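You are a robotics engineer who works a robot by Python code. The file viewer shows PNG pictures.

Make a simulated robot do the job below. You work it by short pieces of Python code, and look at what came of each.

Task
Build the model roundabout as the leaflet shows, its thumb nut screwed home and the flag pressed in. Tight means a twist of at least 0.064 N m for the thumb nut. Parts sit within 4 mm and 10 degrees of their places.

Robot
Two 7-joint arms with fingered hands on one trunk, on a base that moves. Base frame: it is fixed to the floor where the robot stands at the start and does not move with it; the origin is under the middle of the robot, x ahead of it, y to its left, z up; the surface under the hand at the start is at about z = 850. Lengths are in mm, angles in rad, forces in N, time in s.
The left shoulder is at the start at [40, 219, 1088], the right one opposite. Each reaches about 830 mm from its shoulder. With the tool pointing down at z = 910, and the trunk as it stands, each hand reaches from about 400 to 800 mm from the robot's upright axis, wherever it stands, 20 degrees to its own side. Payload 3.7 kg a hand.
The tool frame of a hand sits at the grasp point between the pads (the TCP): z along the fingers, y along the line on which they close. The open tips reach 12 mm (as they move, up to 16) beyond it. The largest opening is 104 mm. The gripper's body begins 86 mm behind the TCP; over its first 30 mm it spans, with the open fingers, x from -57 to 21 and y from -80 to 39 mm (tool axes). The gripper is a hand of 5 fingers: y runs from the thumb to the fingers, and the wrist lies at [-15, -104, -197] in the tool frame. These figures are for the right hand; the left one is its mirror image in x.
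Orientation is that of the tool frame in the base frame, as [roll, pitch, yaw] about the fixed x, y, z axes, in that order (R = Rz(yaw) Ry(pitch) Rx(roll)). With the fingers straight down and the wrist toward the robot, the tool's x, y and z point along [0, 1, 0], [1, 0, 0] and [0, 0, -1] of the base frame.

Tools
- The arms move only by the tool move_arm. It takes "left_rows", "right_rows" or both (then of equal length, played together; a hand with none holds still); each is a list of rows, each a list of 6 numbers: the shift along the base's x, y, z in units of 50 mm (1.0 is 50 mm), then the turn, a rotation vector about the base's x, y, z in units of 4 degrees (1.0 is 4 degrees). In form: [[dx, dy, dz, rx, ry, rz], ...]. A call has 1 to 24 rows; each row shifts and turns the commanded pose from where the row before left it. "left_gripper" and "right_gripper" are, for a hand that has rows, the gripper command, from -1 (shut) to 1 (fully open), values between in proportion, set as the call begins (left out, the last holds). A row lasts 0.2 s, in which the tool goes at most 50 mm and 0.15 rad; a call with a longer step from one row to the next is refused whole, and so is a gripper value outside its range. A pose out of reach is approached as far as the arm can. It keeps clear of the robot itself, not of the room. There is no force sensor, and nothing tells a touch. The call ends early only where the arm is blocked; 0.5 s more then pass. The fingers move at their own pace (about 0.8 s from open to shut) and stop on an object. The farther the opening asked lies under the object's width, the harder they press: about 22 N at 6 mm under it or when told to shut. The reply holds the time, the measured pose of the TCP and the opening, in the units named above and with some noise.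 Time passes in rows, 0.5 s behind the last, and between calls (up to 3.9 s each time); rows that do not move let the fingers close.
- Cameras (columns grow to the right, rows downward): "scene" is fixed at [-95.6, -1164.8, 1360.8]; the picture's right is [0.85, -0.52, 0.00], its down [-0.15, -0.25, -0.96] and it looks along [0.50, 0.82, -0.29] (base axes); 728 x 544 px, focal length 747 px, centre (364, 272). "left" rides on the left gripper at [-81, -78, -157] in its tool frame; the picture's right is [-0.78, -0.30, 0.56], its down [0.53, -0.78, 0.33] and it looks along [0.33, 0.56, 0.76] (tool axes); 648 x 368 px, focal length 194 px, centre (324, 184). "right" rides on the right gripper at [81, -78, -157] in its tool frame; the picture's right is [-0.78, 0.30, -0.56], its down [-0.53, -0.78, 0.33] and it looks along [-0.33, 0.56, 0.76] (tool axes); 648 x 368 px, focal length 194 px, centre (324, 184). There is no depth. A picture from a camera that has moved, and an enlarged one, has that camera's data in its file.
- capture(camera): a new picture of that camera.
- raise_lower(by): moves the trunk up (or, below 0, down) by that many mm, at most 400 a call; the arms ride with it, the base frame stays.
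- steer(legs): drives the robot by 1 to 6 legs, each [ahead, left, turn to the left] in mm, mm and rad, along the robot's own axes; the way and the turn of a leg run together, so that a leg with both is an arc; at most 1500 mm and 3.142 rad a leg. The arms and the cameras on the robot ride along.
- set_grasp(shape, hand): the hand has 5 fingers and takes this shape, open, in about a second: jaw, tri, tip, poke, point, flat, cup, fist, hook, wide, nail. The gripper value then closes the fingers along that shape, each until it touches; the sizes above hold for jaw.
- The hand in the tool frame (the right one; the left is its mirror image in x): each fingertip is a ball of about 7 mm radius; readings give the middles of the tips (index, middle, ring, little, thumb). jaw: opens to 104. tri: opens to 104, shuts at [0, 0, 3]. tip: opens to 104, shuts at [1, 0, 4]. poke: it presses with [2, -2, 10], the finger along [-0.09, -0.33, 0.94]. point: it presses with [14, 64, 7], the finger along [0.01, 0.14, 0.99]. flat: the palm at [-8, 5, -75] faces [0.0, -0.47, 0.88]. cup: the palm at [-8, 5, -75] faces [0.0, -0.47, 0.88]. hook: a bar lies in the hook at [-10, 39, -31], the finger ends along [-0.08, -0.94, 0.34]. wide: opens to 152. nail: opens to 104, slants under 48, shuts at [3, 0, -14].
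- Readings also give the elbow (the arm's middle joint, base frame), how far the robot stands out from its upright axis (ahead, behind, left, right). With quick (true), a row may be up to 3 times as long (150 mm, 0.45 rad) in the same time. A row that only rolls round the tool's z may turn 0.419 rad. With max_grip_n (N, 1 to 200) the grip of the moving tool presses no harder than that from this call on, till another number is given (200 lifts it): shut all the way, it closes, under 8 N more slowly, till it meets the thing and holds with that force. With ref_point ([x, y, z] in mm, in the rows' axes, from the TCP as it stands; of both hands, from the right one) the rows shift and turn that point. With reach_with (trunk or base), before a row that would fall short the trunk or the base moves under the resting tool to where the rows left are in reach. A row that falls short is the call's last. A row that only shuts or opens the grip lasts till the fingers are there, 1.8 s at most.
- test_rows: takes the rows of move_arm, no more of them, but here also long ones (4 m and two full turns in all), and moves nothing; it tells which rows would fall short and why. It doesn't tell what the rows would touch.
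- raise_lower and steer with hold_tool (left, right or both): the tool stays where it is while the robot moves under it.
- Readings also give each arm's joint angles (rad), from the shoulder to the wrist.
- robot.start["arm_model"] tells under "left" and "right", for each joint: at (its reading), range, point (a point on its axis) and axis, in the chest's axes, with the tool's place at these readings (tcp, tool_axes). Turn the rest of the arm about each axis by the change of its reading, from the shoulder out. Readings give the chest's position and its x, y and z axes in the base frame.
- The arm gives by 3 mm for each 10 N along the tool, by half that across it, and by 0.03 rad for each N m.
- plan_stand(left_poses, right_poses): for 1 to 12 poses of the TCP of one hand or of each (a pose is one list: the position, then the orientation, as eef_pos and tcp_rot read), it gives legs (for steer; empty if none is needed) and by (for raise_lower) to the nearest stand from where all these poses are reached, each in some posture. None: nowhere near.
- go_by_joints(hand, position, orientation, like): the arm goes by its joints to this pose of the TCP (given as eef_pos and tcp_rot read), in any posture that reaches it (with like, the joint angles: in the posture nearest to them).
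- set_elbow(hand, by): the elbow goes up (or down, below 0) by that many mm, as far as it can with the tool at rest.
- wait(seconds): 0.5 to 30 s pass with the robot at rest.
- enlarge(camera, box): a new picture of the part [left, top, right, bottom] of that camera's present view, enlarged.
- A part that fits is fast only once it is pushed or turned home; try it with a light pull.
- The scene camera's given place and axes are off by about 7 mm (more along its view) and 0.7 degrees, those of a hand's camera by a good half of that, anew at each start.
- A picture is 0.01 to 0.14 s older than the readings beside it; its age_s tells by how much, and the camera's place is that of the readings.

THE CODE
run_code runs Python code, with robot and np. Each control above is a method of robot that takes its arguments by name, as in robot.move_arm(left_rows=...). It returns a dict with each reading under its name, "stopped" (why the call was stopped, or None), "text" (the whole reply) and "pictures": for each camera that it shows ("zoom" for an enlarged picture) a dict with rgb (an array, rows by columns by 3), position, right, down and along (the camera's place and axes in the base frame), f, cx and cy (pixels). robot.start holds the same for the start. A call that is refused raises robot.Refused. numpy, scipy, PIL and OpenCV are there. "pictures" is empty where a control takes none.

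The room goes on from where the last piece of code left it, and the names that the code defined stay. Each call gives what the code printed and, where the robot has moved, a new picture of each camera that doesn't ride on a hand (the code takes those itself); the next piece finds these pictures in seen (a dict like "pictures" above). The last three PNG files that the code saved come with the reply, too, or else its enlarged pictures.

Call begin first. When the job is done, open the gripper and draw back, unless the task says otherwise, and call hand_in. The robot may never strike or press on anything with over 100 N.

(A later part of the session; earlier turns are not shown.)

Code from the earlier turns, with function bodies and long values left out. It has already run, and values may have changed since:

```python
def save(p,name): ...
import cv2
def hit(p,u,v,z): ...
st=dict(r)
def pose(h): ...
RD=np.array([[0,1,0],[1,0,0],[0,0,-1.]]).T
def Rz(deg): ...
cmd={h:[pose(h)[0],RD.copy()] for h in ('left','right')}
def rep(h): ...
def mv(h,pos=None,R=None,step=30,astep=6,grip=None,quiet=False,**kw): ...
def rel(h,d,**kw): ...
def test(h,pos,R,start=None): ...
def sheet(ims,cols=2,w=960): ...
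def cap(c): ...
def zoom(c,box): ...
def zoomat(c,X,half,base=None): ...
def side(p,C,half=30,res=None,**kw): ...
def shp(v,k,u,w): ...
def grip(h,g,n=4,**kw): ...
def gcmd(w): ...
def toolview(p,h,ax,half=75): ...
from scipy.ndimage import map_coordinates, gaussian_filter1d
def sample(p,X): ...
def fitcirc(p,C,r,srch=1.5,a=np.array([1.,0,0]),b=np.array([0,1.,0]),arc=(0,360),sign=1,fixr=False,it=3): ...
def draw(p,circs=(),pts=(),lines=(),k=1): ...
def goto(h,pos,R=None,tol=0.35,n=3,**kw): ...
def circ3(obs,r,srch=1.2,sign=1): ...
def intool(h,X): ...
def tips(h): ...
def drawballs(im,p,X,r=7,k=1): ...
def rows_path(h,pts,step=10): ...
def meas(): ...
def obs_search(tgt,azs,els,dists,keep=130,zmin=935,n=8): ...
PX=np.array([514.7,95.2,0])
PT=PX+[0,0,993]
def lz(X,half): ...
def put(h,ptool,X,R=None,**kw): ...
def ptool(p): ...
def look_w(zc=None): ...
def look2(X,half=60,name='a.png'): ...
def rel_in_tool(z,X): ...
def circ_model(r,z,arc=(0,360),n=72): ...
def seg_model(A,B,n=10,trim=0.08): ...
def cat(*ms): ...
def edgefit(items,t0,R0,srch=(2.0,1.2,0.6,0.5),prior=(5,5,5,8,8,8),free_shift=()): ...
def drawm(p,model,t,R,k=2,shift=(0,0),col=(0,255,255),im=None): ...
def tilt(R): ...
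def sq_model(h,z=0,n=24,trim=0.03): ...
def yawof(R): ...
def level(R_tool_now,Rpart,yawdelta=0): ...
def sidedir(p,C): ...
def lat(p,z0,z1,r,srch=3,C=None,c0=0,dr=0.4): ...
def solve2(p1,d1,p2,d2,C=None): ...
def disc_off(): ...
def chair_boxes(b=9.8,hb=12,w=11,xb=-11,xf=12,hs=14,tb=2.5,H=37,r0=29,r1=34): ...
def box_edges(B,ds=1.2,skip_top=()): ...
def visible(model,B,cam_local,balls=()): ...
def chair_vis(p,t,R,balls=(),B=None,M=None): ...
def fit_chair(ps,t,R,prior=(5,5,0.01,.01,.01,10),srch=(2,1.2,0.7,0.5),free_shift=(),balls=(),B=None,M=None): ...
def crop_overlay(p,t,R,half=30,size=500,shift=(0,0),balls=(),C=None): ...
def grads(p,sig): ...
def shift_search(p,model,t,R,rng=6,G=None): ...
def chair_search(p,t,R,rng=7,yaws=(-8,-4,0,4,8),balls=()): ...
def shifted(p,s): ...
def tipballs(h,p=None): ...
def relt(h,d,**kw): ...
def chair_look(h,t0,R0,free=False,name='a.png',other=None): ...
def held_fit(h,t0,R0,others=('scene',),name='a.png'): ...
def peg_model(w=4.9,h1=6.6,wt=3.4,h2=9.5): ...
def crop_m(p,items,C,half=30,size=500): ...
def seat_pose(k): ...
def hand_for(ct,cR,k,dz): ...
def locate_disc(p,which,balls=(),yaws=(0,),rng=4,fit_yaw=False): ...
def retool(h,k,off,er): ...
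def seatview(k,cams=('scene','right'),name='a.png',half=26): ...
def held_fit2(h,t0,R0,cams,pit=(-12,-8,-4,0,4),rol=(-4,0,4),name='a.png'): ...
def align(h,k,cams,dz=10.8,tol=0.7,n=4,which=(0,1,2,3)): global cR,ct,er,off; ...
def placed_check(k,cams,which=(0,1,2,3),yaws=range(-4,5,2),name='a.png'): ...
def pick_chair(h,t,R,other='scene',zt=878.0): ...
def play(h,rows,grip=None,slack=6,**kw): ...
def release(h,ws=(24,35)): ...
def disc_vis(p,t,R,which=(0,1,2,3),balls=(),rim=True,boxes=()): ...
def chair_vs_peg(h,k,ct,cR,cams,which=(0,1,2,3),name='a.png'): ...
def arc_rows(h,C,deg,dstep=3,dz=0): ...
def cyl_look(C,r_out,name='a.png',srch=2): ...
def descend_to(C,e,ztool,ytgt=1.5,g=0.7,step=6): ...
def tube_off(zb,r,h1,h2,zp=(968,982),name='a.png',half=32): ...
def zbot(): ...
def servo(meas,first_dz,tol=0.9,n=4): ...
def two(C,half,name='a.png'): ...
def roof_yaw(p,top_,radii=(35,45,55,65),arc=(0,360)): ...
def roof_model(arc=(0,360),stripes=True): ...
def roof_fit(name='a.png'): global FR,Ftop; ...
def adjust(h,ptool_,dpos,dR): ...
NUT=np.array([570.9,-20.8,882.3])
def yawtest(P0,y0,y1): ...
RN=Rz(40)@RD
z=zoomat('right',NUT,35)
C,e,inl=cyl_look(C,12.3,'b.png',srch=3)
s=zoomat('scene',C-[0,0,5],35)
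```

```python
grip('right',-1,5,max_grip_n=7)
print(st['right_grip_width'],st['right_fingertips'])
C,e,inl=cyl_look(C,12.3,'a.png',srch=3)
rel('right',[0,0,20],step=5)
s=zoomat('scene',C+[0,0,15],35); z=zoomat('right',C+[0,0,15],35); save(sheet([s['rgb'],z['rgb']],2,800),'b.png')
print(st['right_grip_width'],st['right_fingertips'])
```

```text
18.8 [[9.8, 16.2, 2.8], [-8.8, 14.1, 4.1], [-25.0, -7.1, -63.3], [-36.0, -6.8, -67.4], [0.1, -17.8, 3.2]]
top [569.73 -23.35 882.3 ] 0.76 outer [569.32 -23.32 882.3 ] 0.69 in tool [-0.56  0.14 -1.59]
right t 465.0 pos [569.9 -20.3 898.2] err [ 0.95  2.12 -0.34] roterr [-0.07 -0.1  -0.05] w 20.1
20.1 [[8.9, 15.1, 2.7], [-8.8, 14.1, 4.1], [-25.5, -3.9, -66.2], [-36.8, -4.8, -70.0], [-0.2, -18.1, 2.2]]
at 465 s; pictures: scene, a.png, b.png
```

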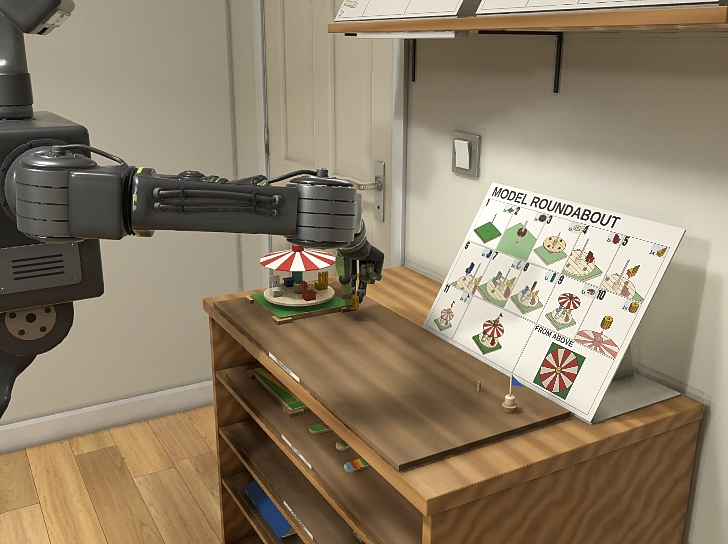

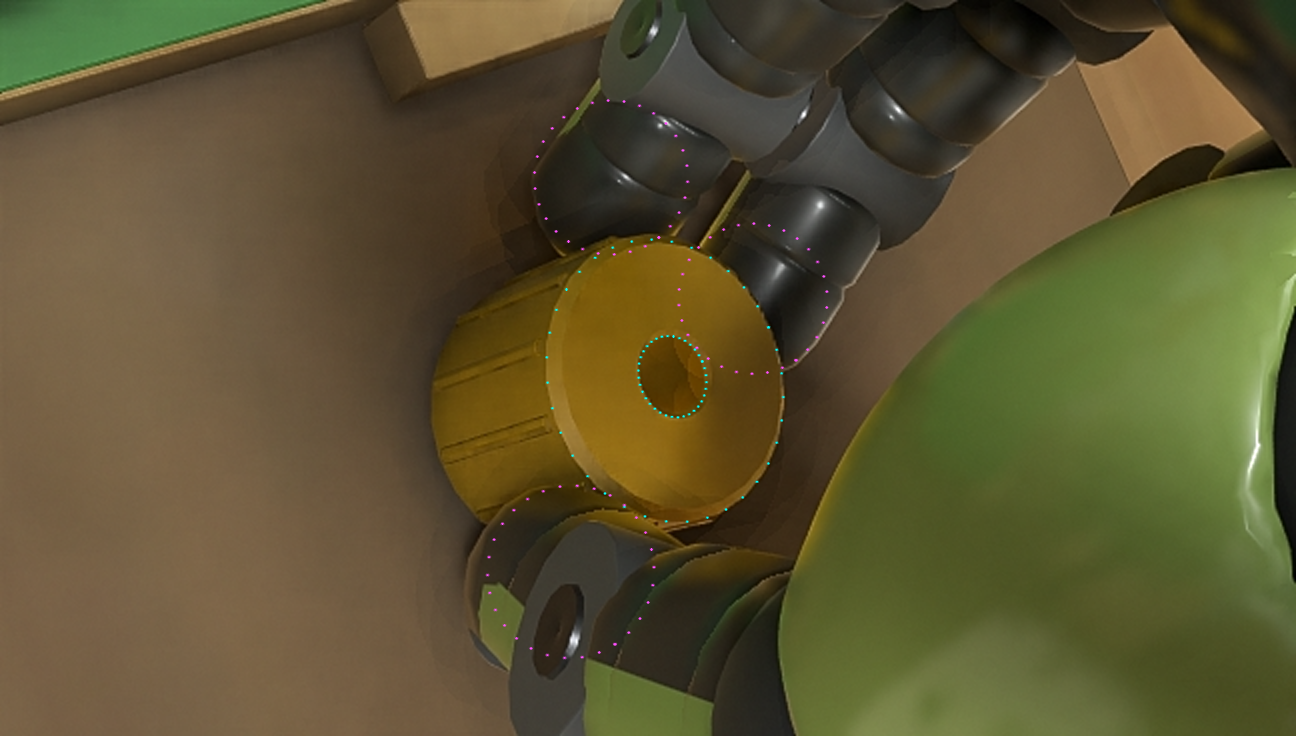

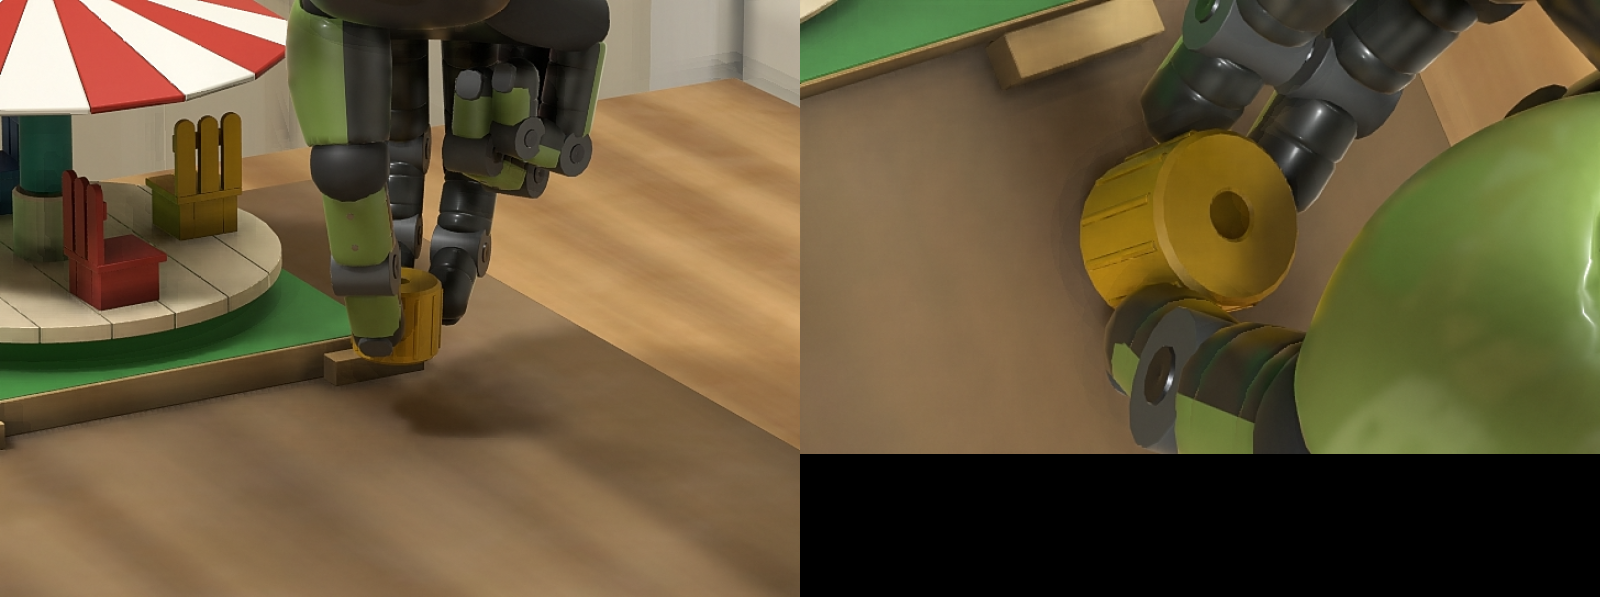

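```python
mv('right',[cmd['right'][0][0],cmd['right'][0][1],1040],step=20)
mv('right',[PX[0]-0.5,PX[1]-0.8,1040],Rz(10)@RD,step=20)
mv('right',[PX[0]-0.5,PX[1]-0.8,1021.5],step=5)
two(PT+[0,0,15],30,'a.png')
z=zoomat('right',PT+[0,0,15],40); save(z,'b.png')
```

```text
right t 466.9 pos [ 567.3  -19.9 1042. ] err [-1.65  2.52  2.  ] roterr [ 0.02 -0.03 -0.05] w 20.3
right t 468.9 pos [ 516.1   95.4 1040.1] err [1.9 1.  0.1] roterr [-0.04 -0.1  -0.13] w 17.6
right t 470.1 pos [ 514.5   96.5 1022.2] err [0.3 2.1 0.7] roterr [ 0.03 -0.15  0.15] w 17.6
at 470 s; pictures: scene, a.png, b.png
```

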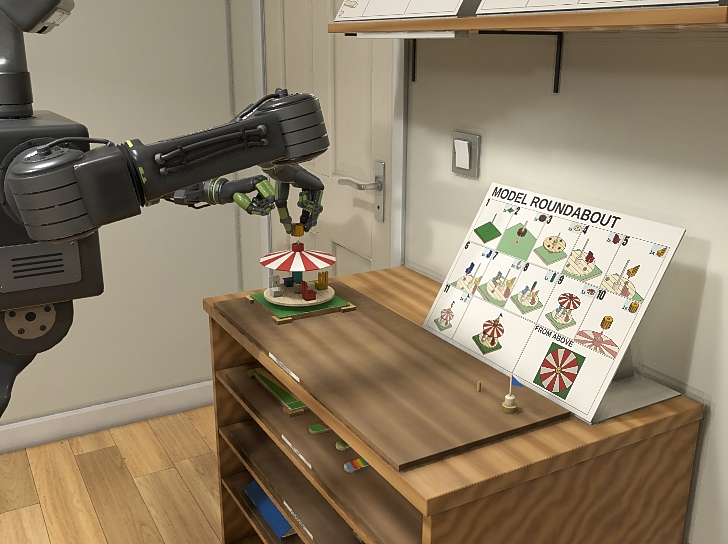

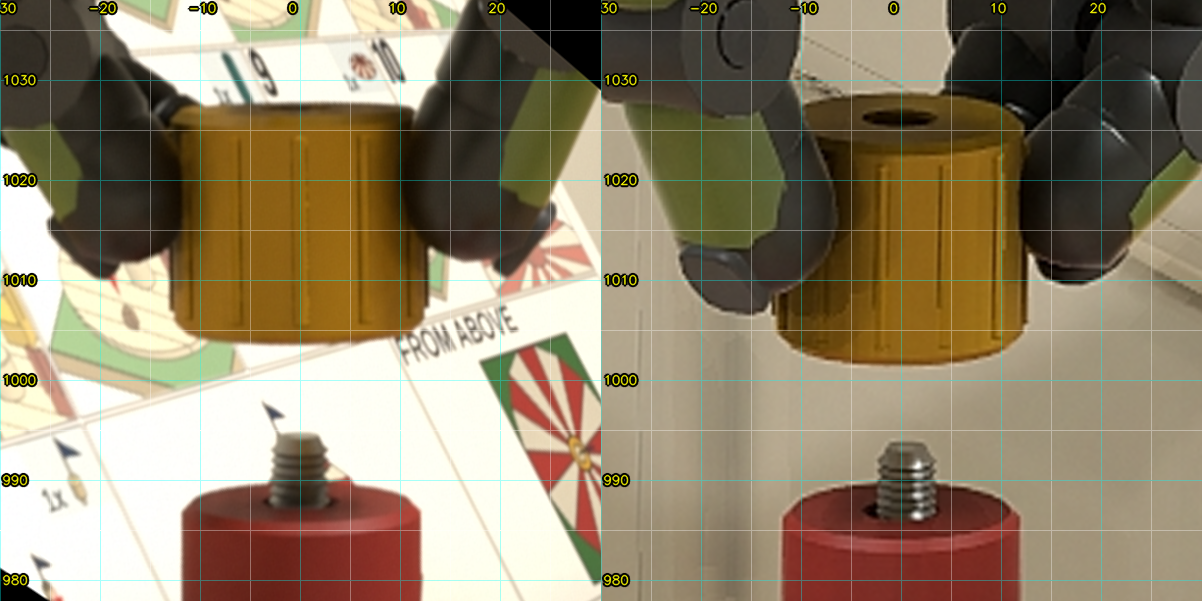

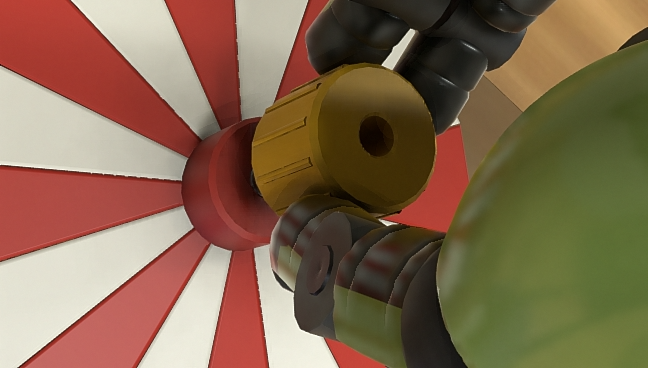

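```python
def nut_off(zb,name='a.png'):
    l=zoomat('left',PT+[0,0,6],35); s=zoomat('scene',PT+[0,0,6],30); o=[]
    for p in (l,s):
        a=lat(p,976,983,11.9,srch=3); b=lat(p,zb+2.5,zb+6,12.7,c0=a[0],srch=3,dr=0.5); o.append(b[0]-(0 if p is l else 0.5)); print('  ',p['cam'],'hub',np.array(a),'nut',np.array(b))
    e=solve2(l,o[0],s,o[1]); print('offset',e)
    save({'rgb':np.hstack([side(l,PT+[0,0,8],25),side(s,PT+[0,0,8],25)])},name); return e
rel('right',[0.1,-0.1,-8.5],step=2.5)
e0=nut_off(996,'a.png')
if np.linalg.norm(e0)<1.1:
    rel('right',[-0.4*e0[0],-0.4*e0[1],-4],step=1)
    e0=nut_off(992.5,'b.png')
```

```text
right t 471.3 pos [ 515.8   96.6 1015.2] err [1.5 2.3 2.2] roterr [ 0.03 -0.15  0.15] w 17.6
   left hub [ 0.15 11.95] nut [-0.5 12.9]
   scene hub [-0.05 11.9 ] nut [ 0.4 12.5]
offset [0.23 0.7 ]
right t 472.6 pos [ 515.1   94.8 1010.9] err [0.89 0.78 1.9 ] roterr [ 0.03 -0.15  0.15] w 17.6
   left hub [ 0.15 11.95] nut [-0.  12.9]
   scene hub [-0.25 11.9 ] nut [ 0.3 12.8]
offset [-0.11  0.23]
at 473 s; pictures: scene, a.png, b.png
```

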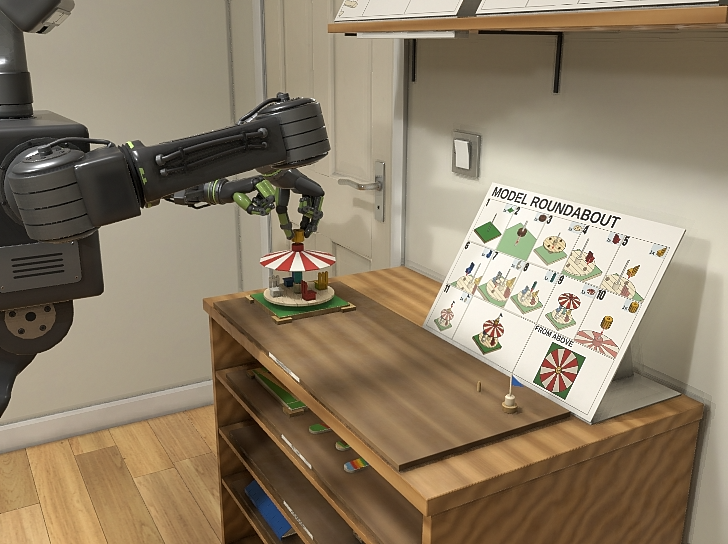

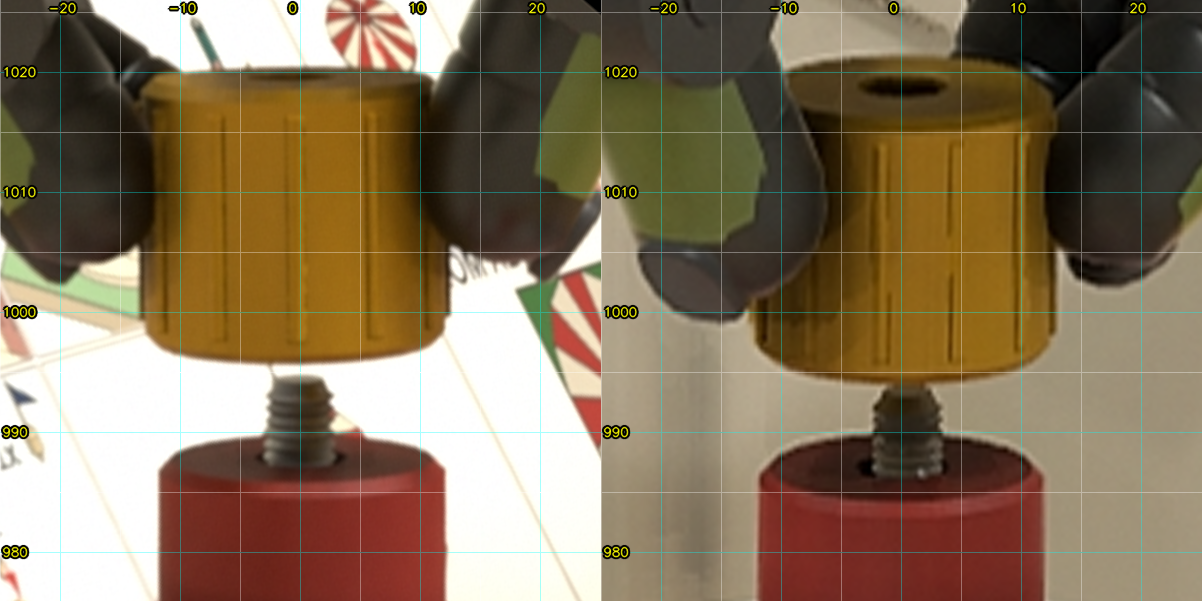

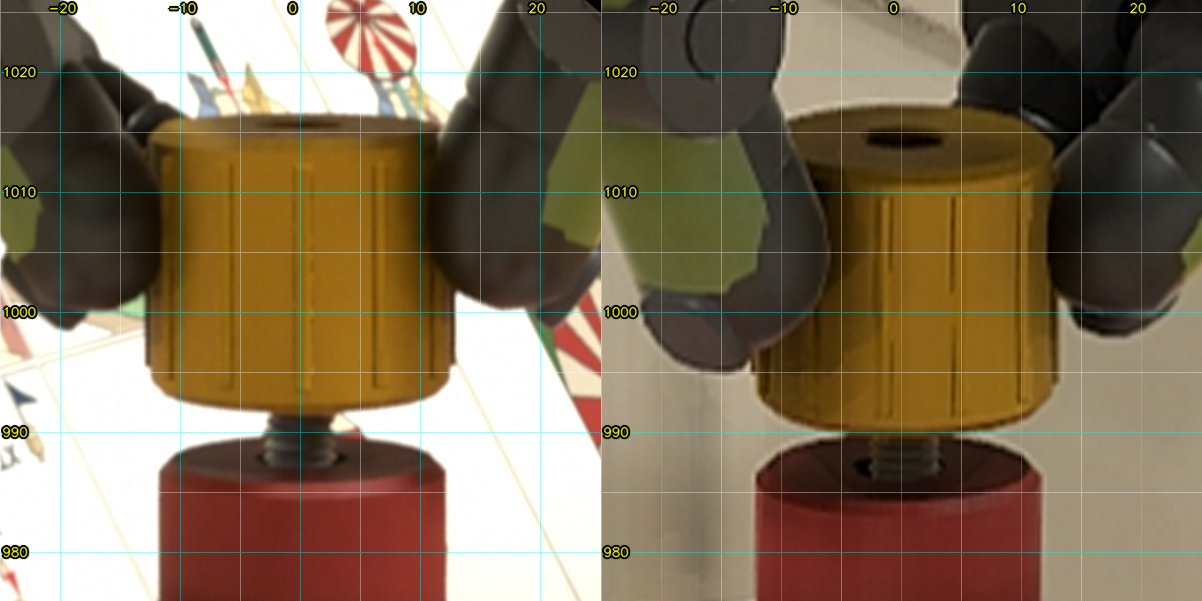

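```python
def nut_z(l,zr=(984,995),c=0):
    # front lower edge and hole-top edge of the yellow nut in the left camera's side plane
    a=sidedir(l,PX); zs=np.arange(zr[0],zr[1]+3,0.05); xs=c+np.r_[np.arange(-6.5,-3.9,0.25),np.arange(4,6.6,0.25)]
    S=sample(l,np.array([PX[0],PX[1],0])+xs[:,None,None]*a+zs[None,:,None]*np.array([0,0,1.]))
    y=(S[...,1]-S[...,2])/(S.sum(-1)+30); y=gaussian_filter1d(y.mean(0),2)
    hi=np.median(y[-30:]); j=len(y)-1
    while j>0 and y[j]>hi*0.55: j-=1
    return round(zs[j],2)
def nutpic(name=None,half=25):
    l=zoomat('left',PT+[0,0,6],35); s=zoomat('scene',PT+[0,0,6],30)
    im=np.hstack([side(l,PT+[0,0,8],half),side(s,PT+[0,0,8],half)])
    if name: save({'rgb':im},name)
    return l,s,im
l,s,_=nutpic(); print(nut_z(l))
for i in range(2):
    rel('right',[0,0,-1.2],step=0.6); l,s,_=nutpic('ab'[i]+'.png'); print(nut_z(l))
```

```text
992.15
right t 473.1 pos [ 515.1   95.  1010.5] err [0.89 0.98 2.7 ] roterr [ 0.04 -0.2   0.04] w 17.6
992.1
right t 473.8 pos [ 514.5   95.6 1010. ] err [0.29 1.58 3.4 ] roterr [ 0.04 -0.2   0.15] w 17.6
992.1
at 474 s; pictures: scene, a.png, b.png
```

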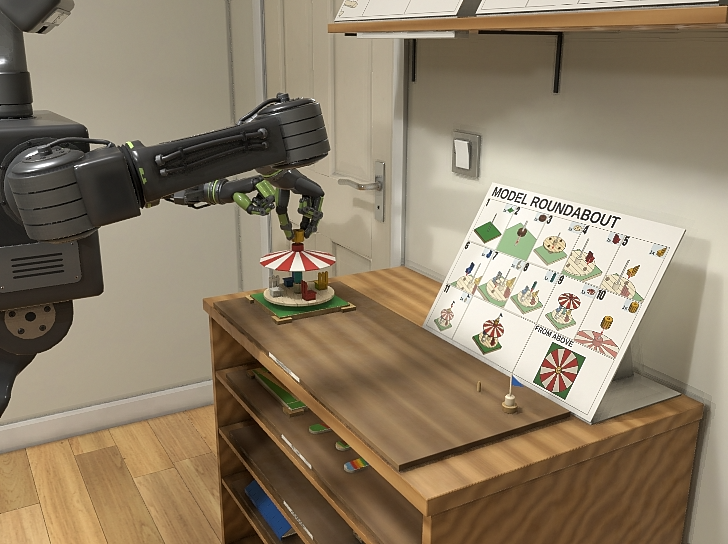

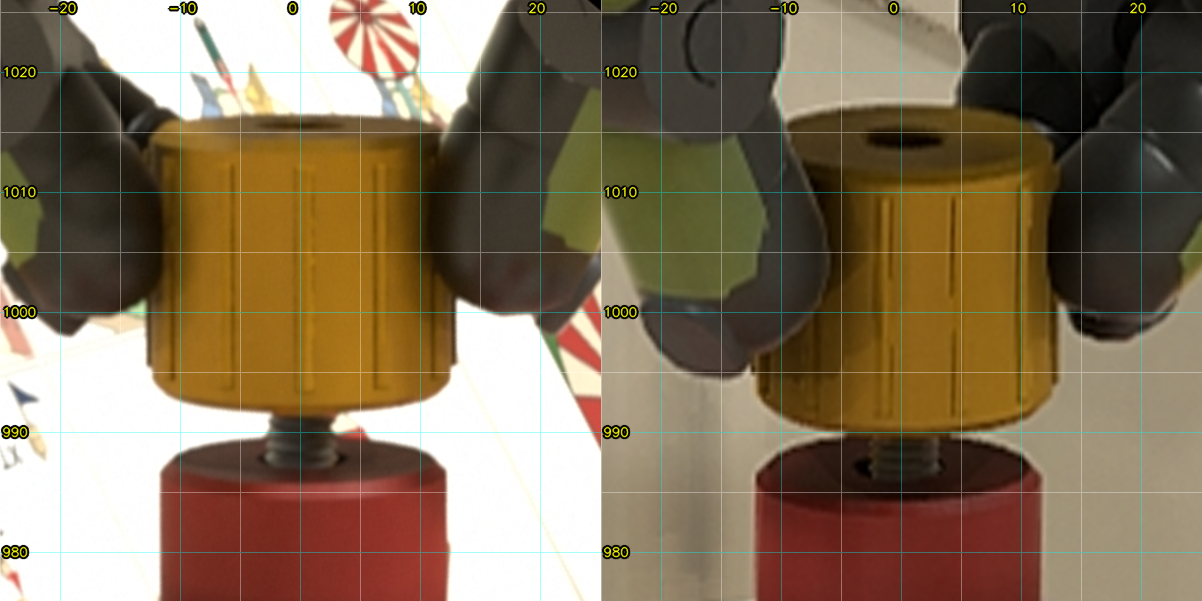

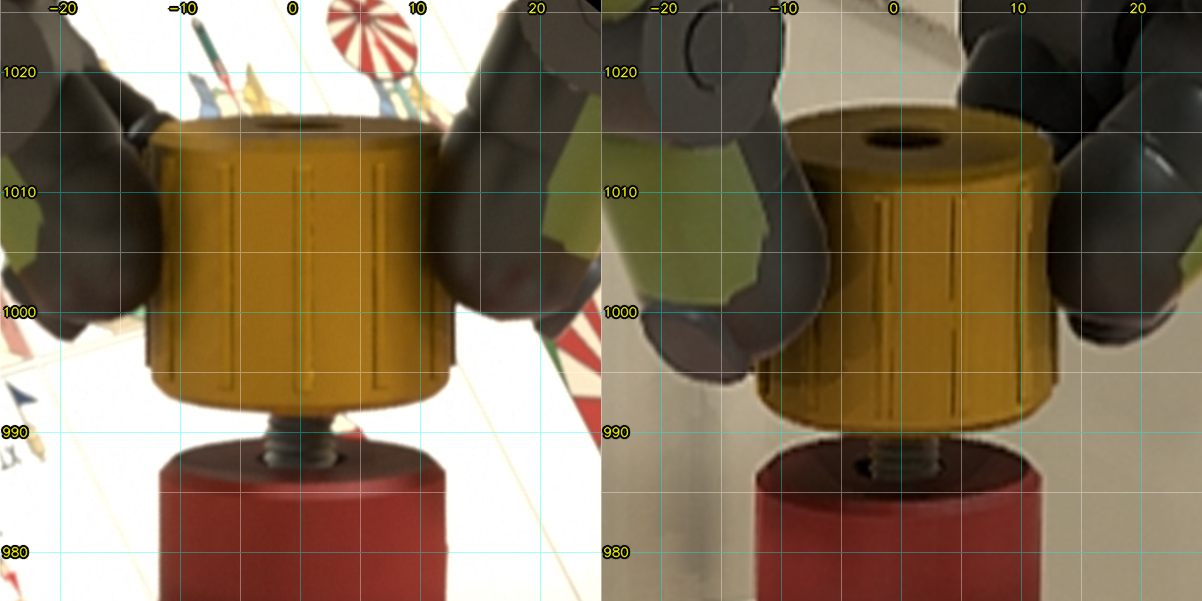

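```python
def hy():
    R=cmd['right'][1]@RD.T; return np.degrees(np.arctan2(R[1,0],R[0,0]))
def turn(deg,dstep=5,dz=0,dxy=(0,0),**kw):
    n=int(np.ceil(abs(deg)/dstep)); return play('right',[[dxy[0]/n/50,dxy[1]/n/50,dz/n/50,0.,0.,deg/n/4]]*n,**kw)
ims=[]
for d,dz in ((-20,0.7),(-22,0),(-23,0)):
    turn(d,4,dz=dz); rep('right'); l,s,im=nutpic(); ims.append(im); print(round(hy(),1),nut_z(l),lat(l,994.5,997.5,12.7,dr=0.5),lat(s,994.5,997.5,12.7,dr=0.5))
for i in range(3): save({'rgb':ims[i]},'abc'[i]+'.png')
```

```text
right t 475.3 pos [ 514.    95.5 1009.9] err [-0.21  1.48  2.6 ] roterr [-0.05  0.04  0.27] w 17.9
-10.0 992.55 (np.float64(-0.15), np.float64(12.55)) (np.float64(0.2), np.float64(12.95))
right t 476.8 pos [ 515.5   95.3 1008.7] err [1.29 1.28 1.4 ] roterr [-0.26  0.34  0.04] w 18.3
-32.0 991.95 (np.float64(-0.05), np.float64(12.5)) (np.float64(-0.35), np.float64(12.2))
right t 478.5 pos [ 515.4   95.4 1008.4] err [1.19 1.38 1.1 ] roterr [0.12 0.09 0.07] w 18.0
-55.0 991.8 (np.float64(-0.0), np.float64(12.85)) (np.float64(0.6), np.float64(12.8))
at 478 s; pictures: scene, a.png, b.png, c.png
```

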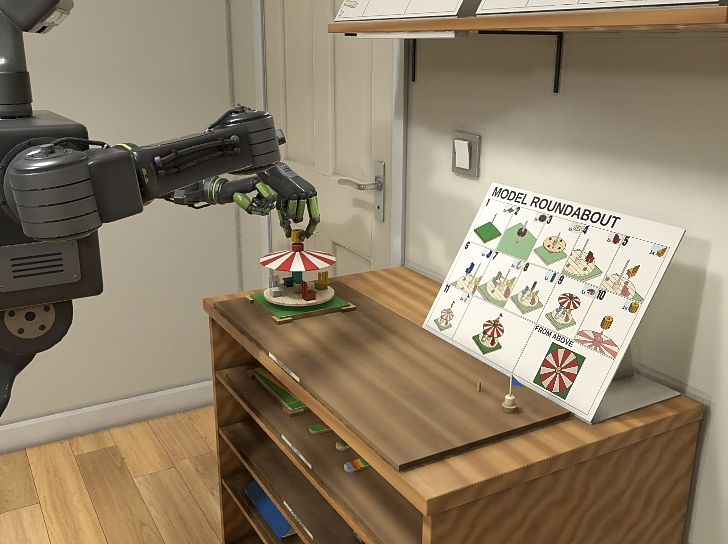

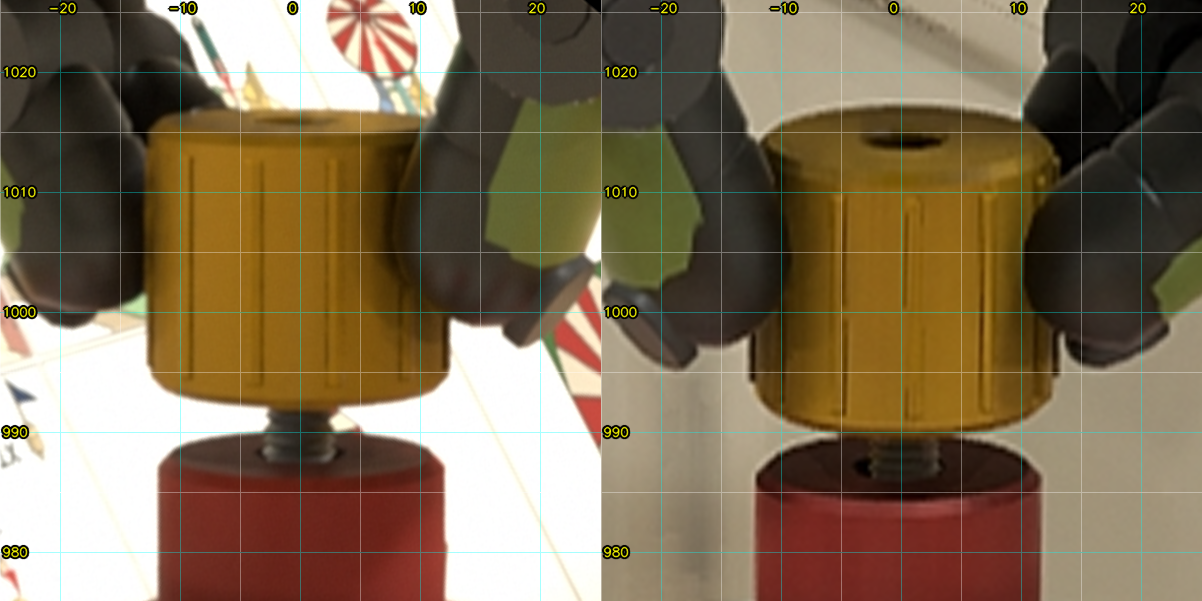

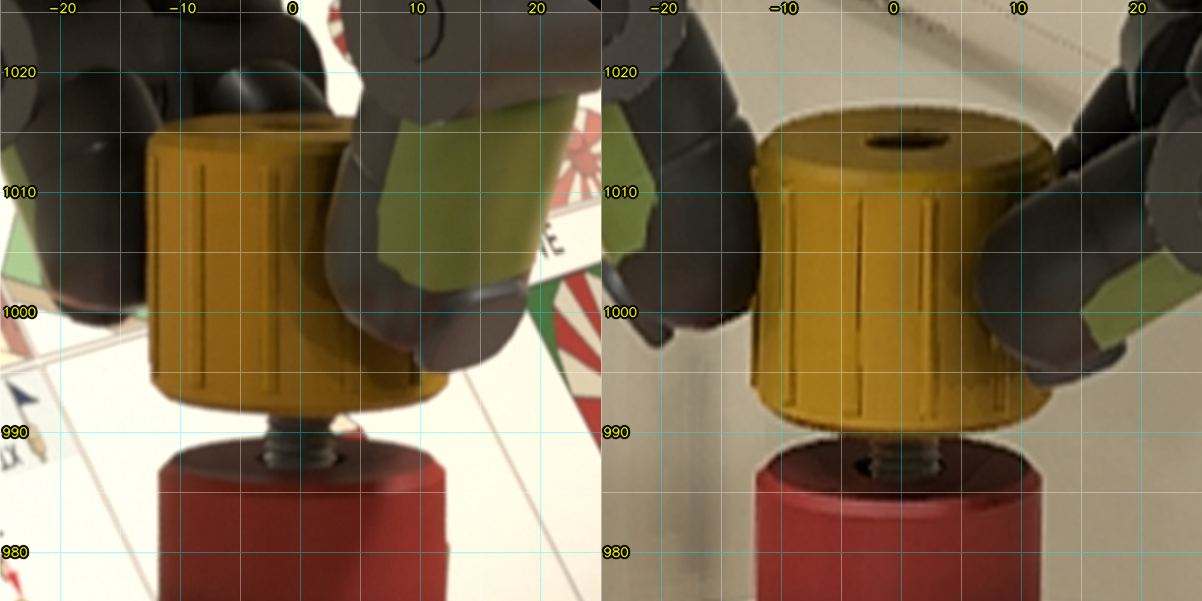

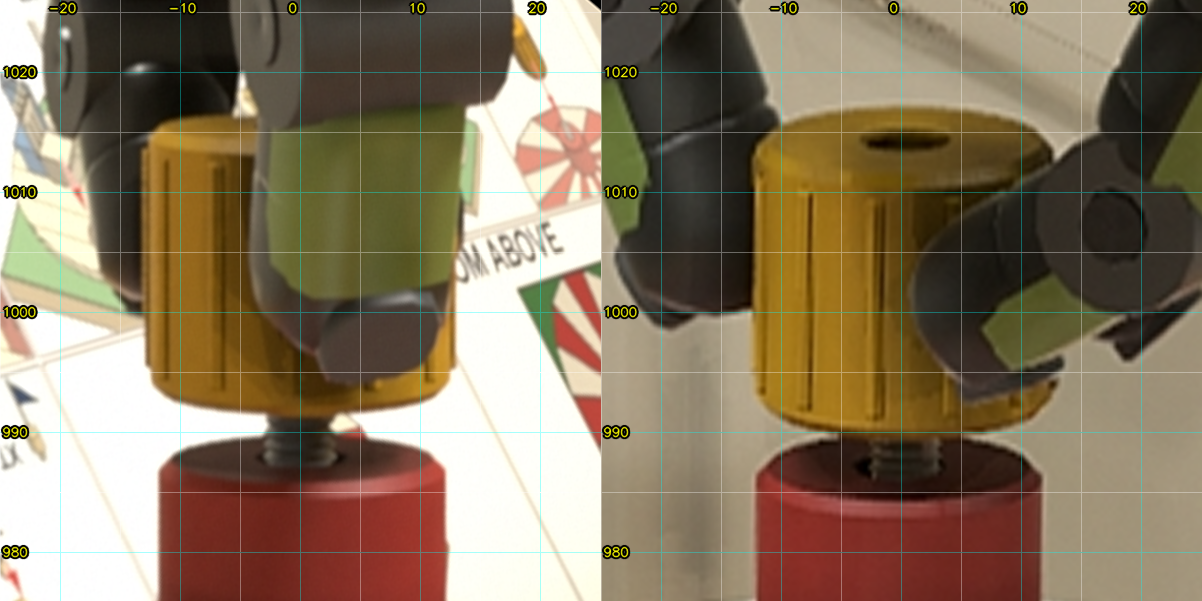

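```python
rel('right',[0,0,0.8],step=1,quiet=True)
grip('right',gcmd(28),1); print(st['right_grip_width'],st['right_fingertips'])
l,s,im=nutpic('a.png'); print(nut_z(l))
z=zoomat('right',PT+[0,0,15],40); save(z,'b.png')
```

```text
28.1 [[9.1, 21.2, 4.1], [-9.2, 22.4, 3.5], [-24.7, -6.9, -58.1], [-36.4, -6.4, -65.4], [-0.1, -21.5, 3.7]]
991.75
at 480 s; pictures: scene, a.png, b.png
```

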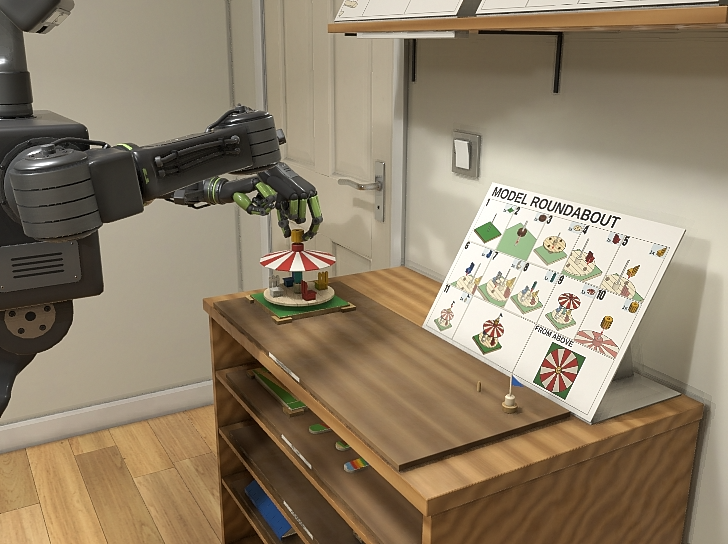

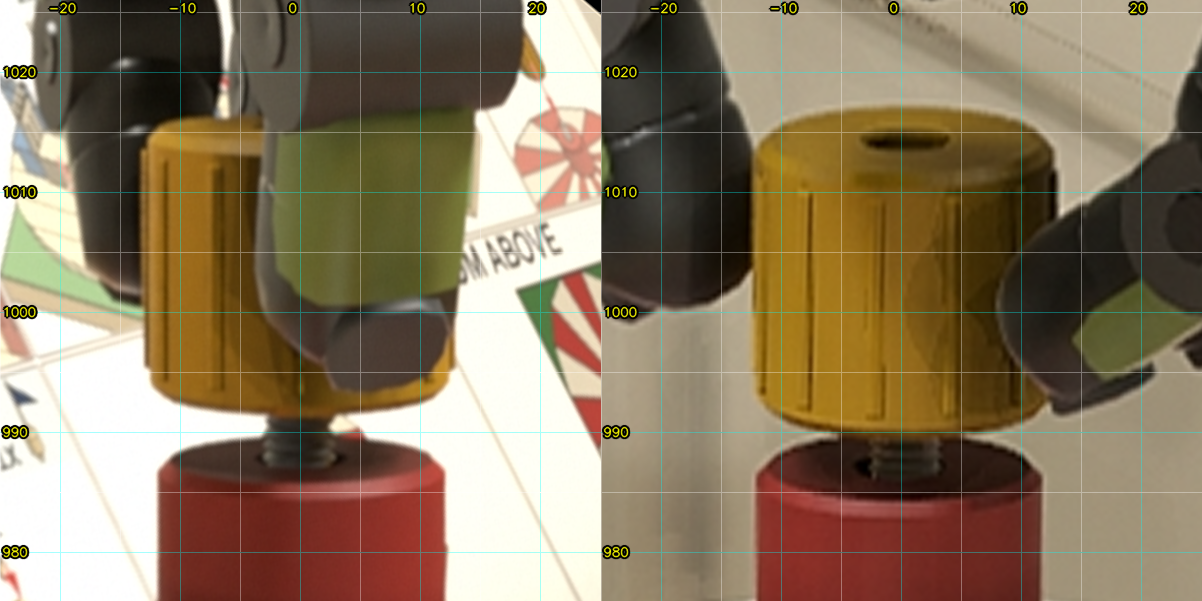

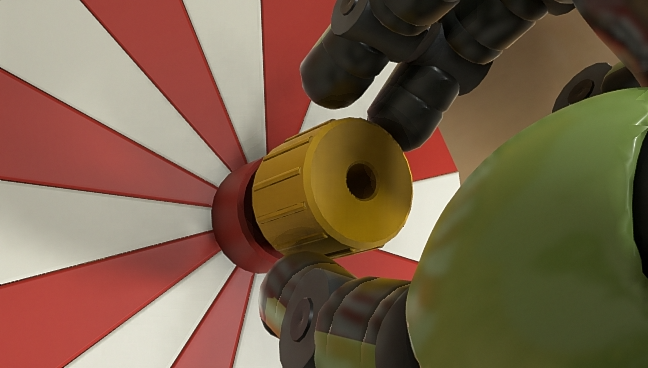

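```python
grip('right',gcmd(37),1)
NT=np.array([PX[0],PX[1],1014.0])
C,e,inl=cyl_look(NT,12.3,'a.png',srch=2.5)
turn(55,8,dz=1.5); rep('right'); C,e,inl=cyl_look(NT,12.3,'a.png',srch=2.5)
turn(55,8); rep('right'); C,e,inl=cyl_look(NT,12.3,'b.png',srch=2.5); print(st['right_joint angles'],st['right_elbow'])
l,s,im=nutpic('c.png'); print(nut_z(l))
```

```text
top [ 513.86   95.29 1014.  ] 0.59 outer [ 513.94   95.83 1014.  ] 0.71 in tool [-0.41 -0.76 -3.59]
right t 482.7 pos [ 515.6   95.8 1011.3] err [1.39 1.78 1.7 ] roterr [-0.06  0.03 -0.1 ] w 37.2
top [ 514.81   96.77 1014.  ] 0.69 outer [ 514.19   97.08 1014.  ] 0.68 in tool [ 0.61 -0.92 -2.81]
right t 484.6 pos [ 515.3   95.4 1011.4] err [1.09 1.38 1.8 ] roterr [ 0.22 -0.15  0.24] w 37.2
top [ 514.9    95.41 1014.  ] 0.67 outer [ 514.6    95.29 1014.  ] 0.68 in tool [ 0.3   0.36 -2.1 ]
[1.607, 0.232, -1.517, 1.48, -1.745, 1.012, -2.803] [351.0, -269.7, 1191.9]
991.95
at 485 s; pictures: scene, a.png, b.png, c.png
```

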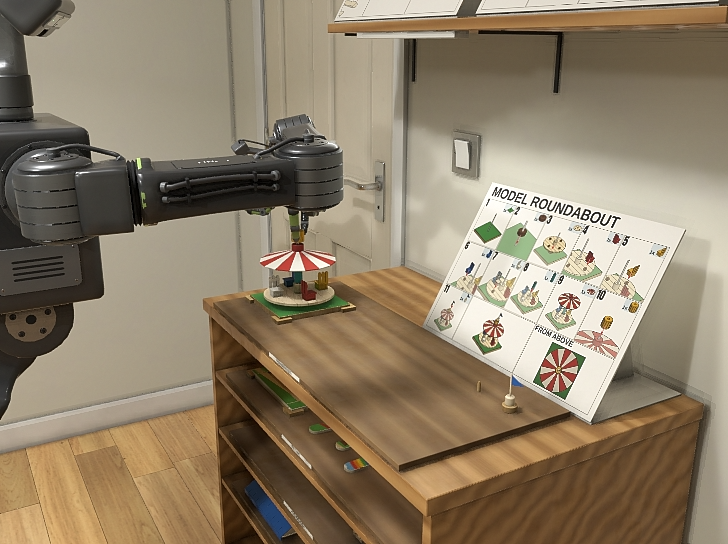

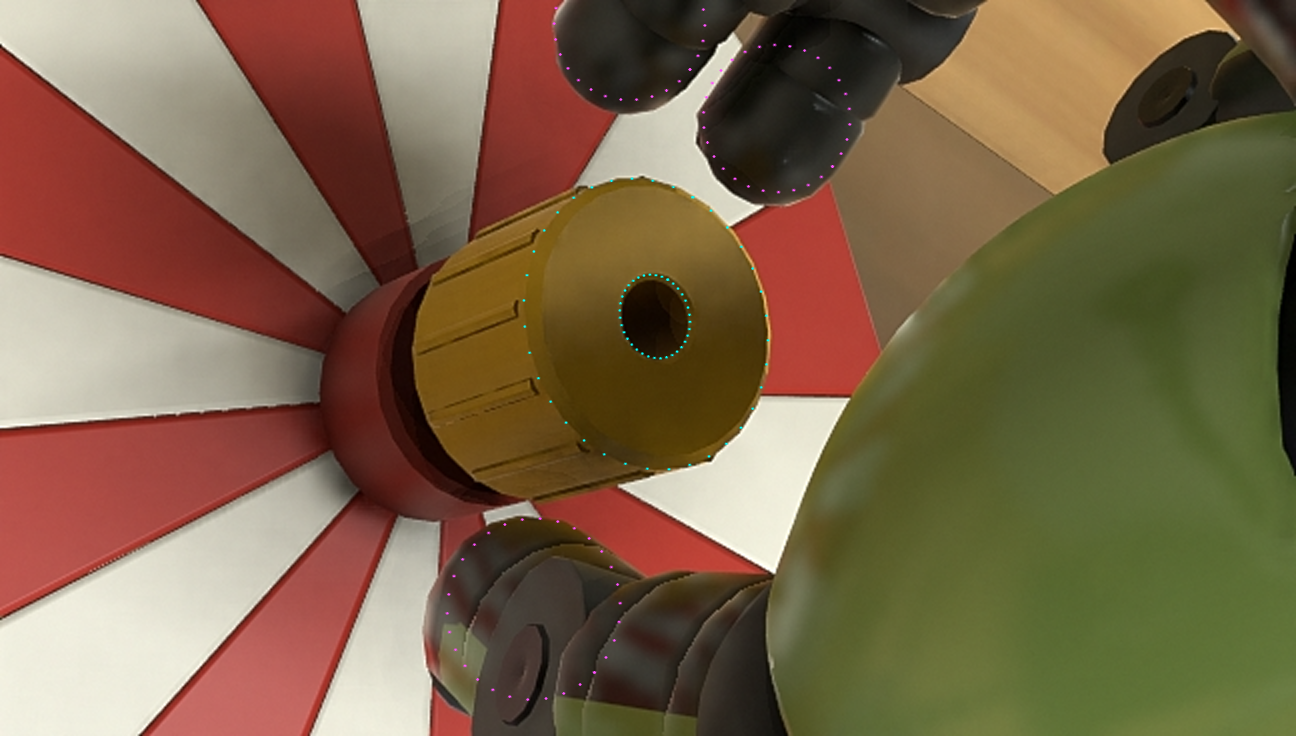

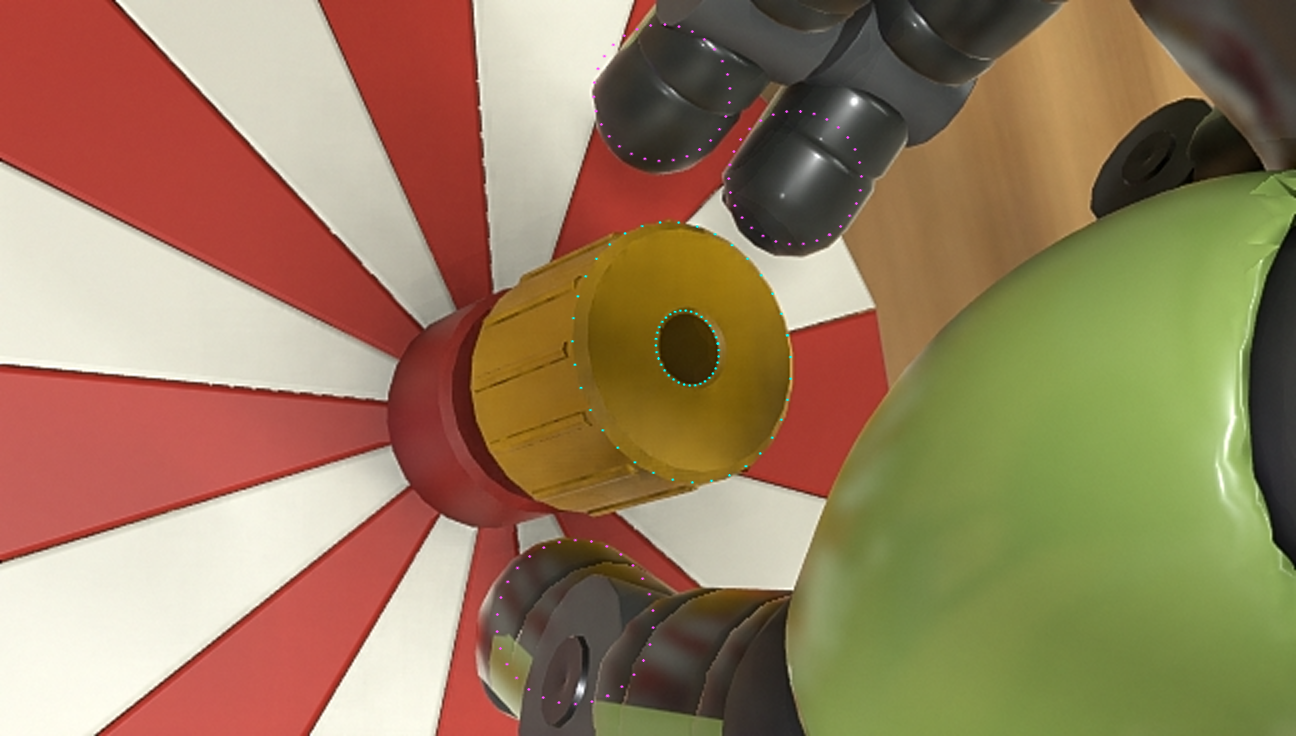

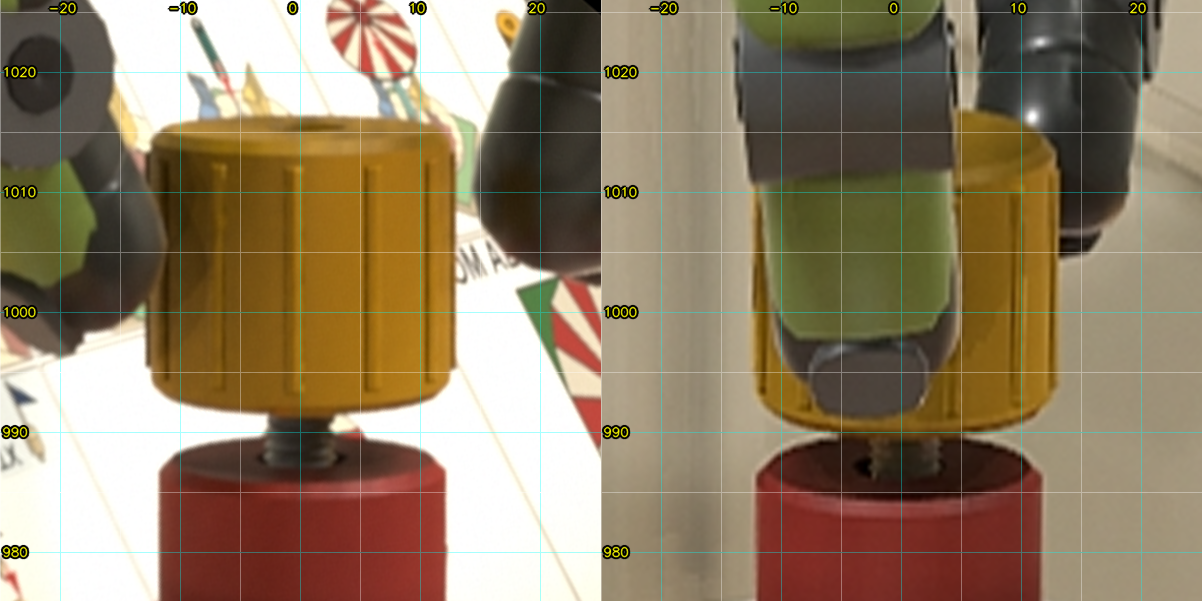

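```python
def nut_top(s):
    a=sidedir(s,PX); xs=np.arange(-5,6.01,0.1); zs=np.arange(1004,1017,0.05)
    S=sample(s,np.array([PX[0],PX[1],0])+xs[None,:,None]*a+zs[:,None,None]*np.array([0,0,1.])).sum(-1)
    Sg=cv2.GaussianBlur(S.astype(np.float32),(0,0),3); j,i=np.unravel_index(Sg[:,25:-25].argmin(),Sg[:,25:-25].shape); lo=Sg[j,i+25]
    j0,j1=max(0,j-32),j+32; W=S[j0:j1]; hi=np.percentile(W,75); w=np.clip((lo+hi)/2-W,0,None)>0
    return round(float((w.sum(1)*zs[j0:j1]).sum()/w.sum()),2),round(float((w.sum(0)*xs).sum()/w.sum()),2)
def stroke(N=7,deg=110,dz=-0.8,dstep=6):
    grip('right',-1,3,max_grip_n=N); w0=st['right_grip_width']
    turn(-deg,dstep,dz=dz); p,R=pose('right'); w1=st['right_grip_width']; er=p-cmd['right'][0]
    grip('right',gcmd(35),1)
    l,s,im=nutpic(); print('t',round(st['time'],1) if 'time' in st else '', 'w',w0,w1,'err',er,'left z',nut_z(l),'scene top',nut_top(s))
    return l,s,im
l,s,im=stroke(); save({'rgb':im},'a.png')
```

```text
t 492.0 w 16.5 17.0 err [0.59 0.88 2.  ] left z 991.5 scene top (1013.81, 0.82)
at 492 s; pictures: scene, a.png
```

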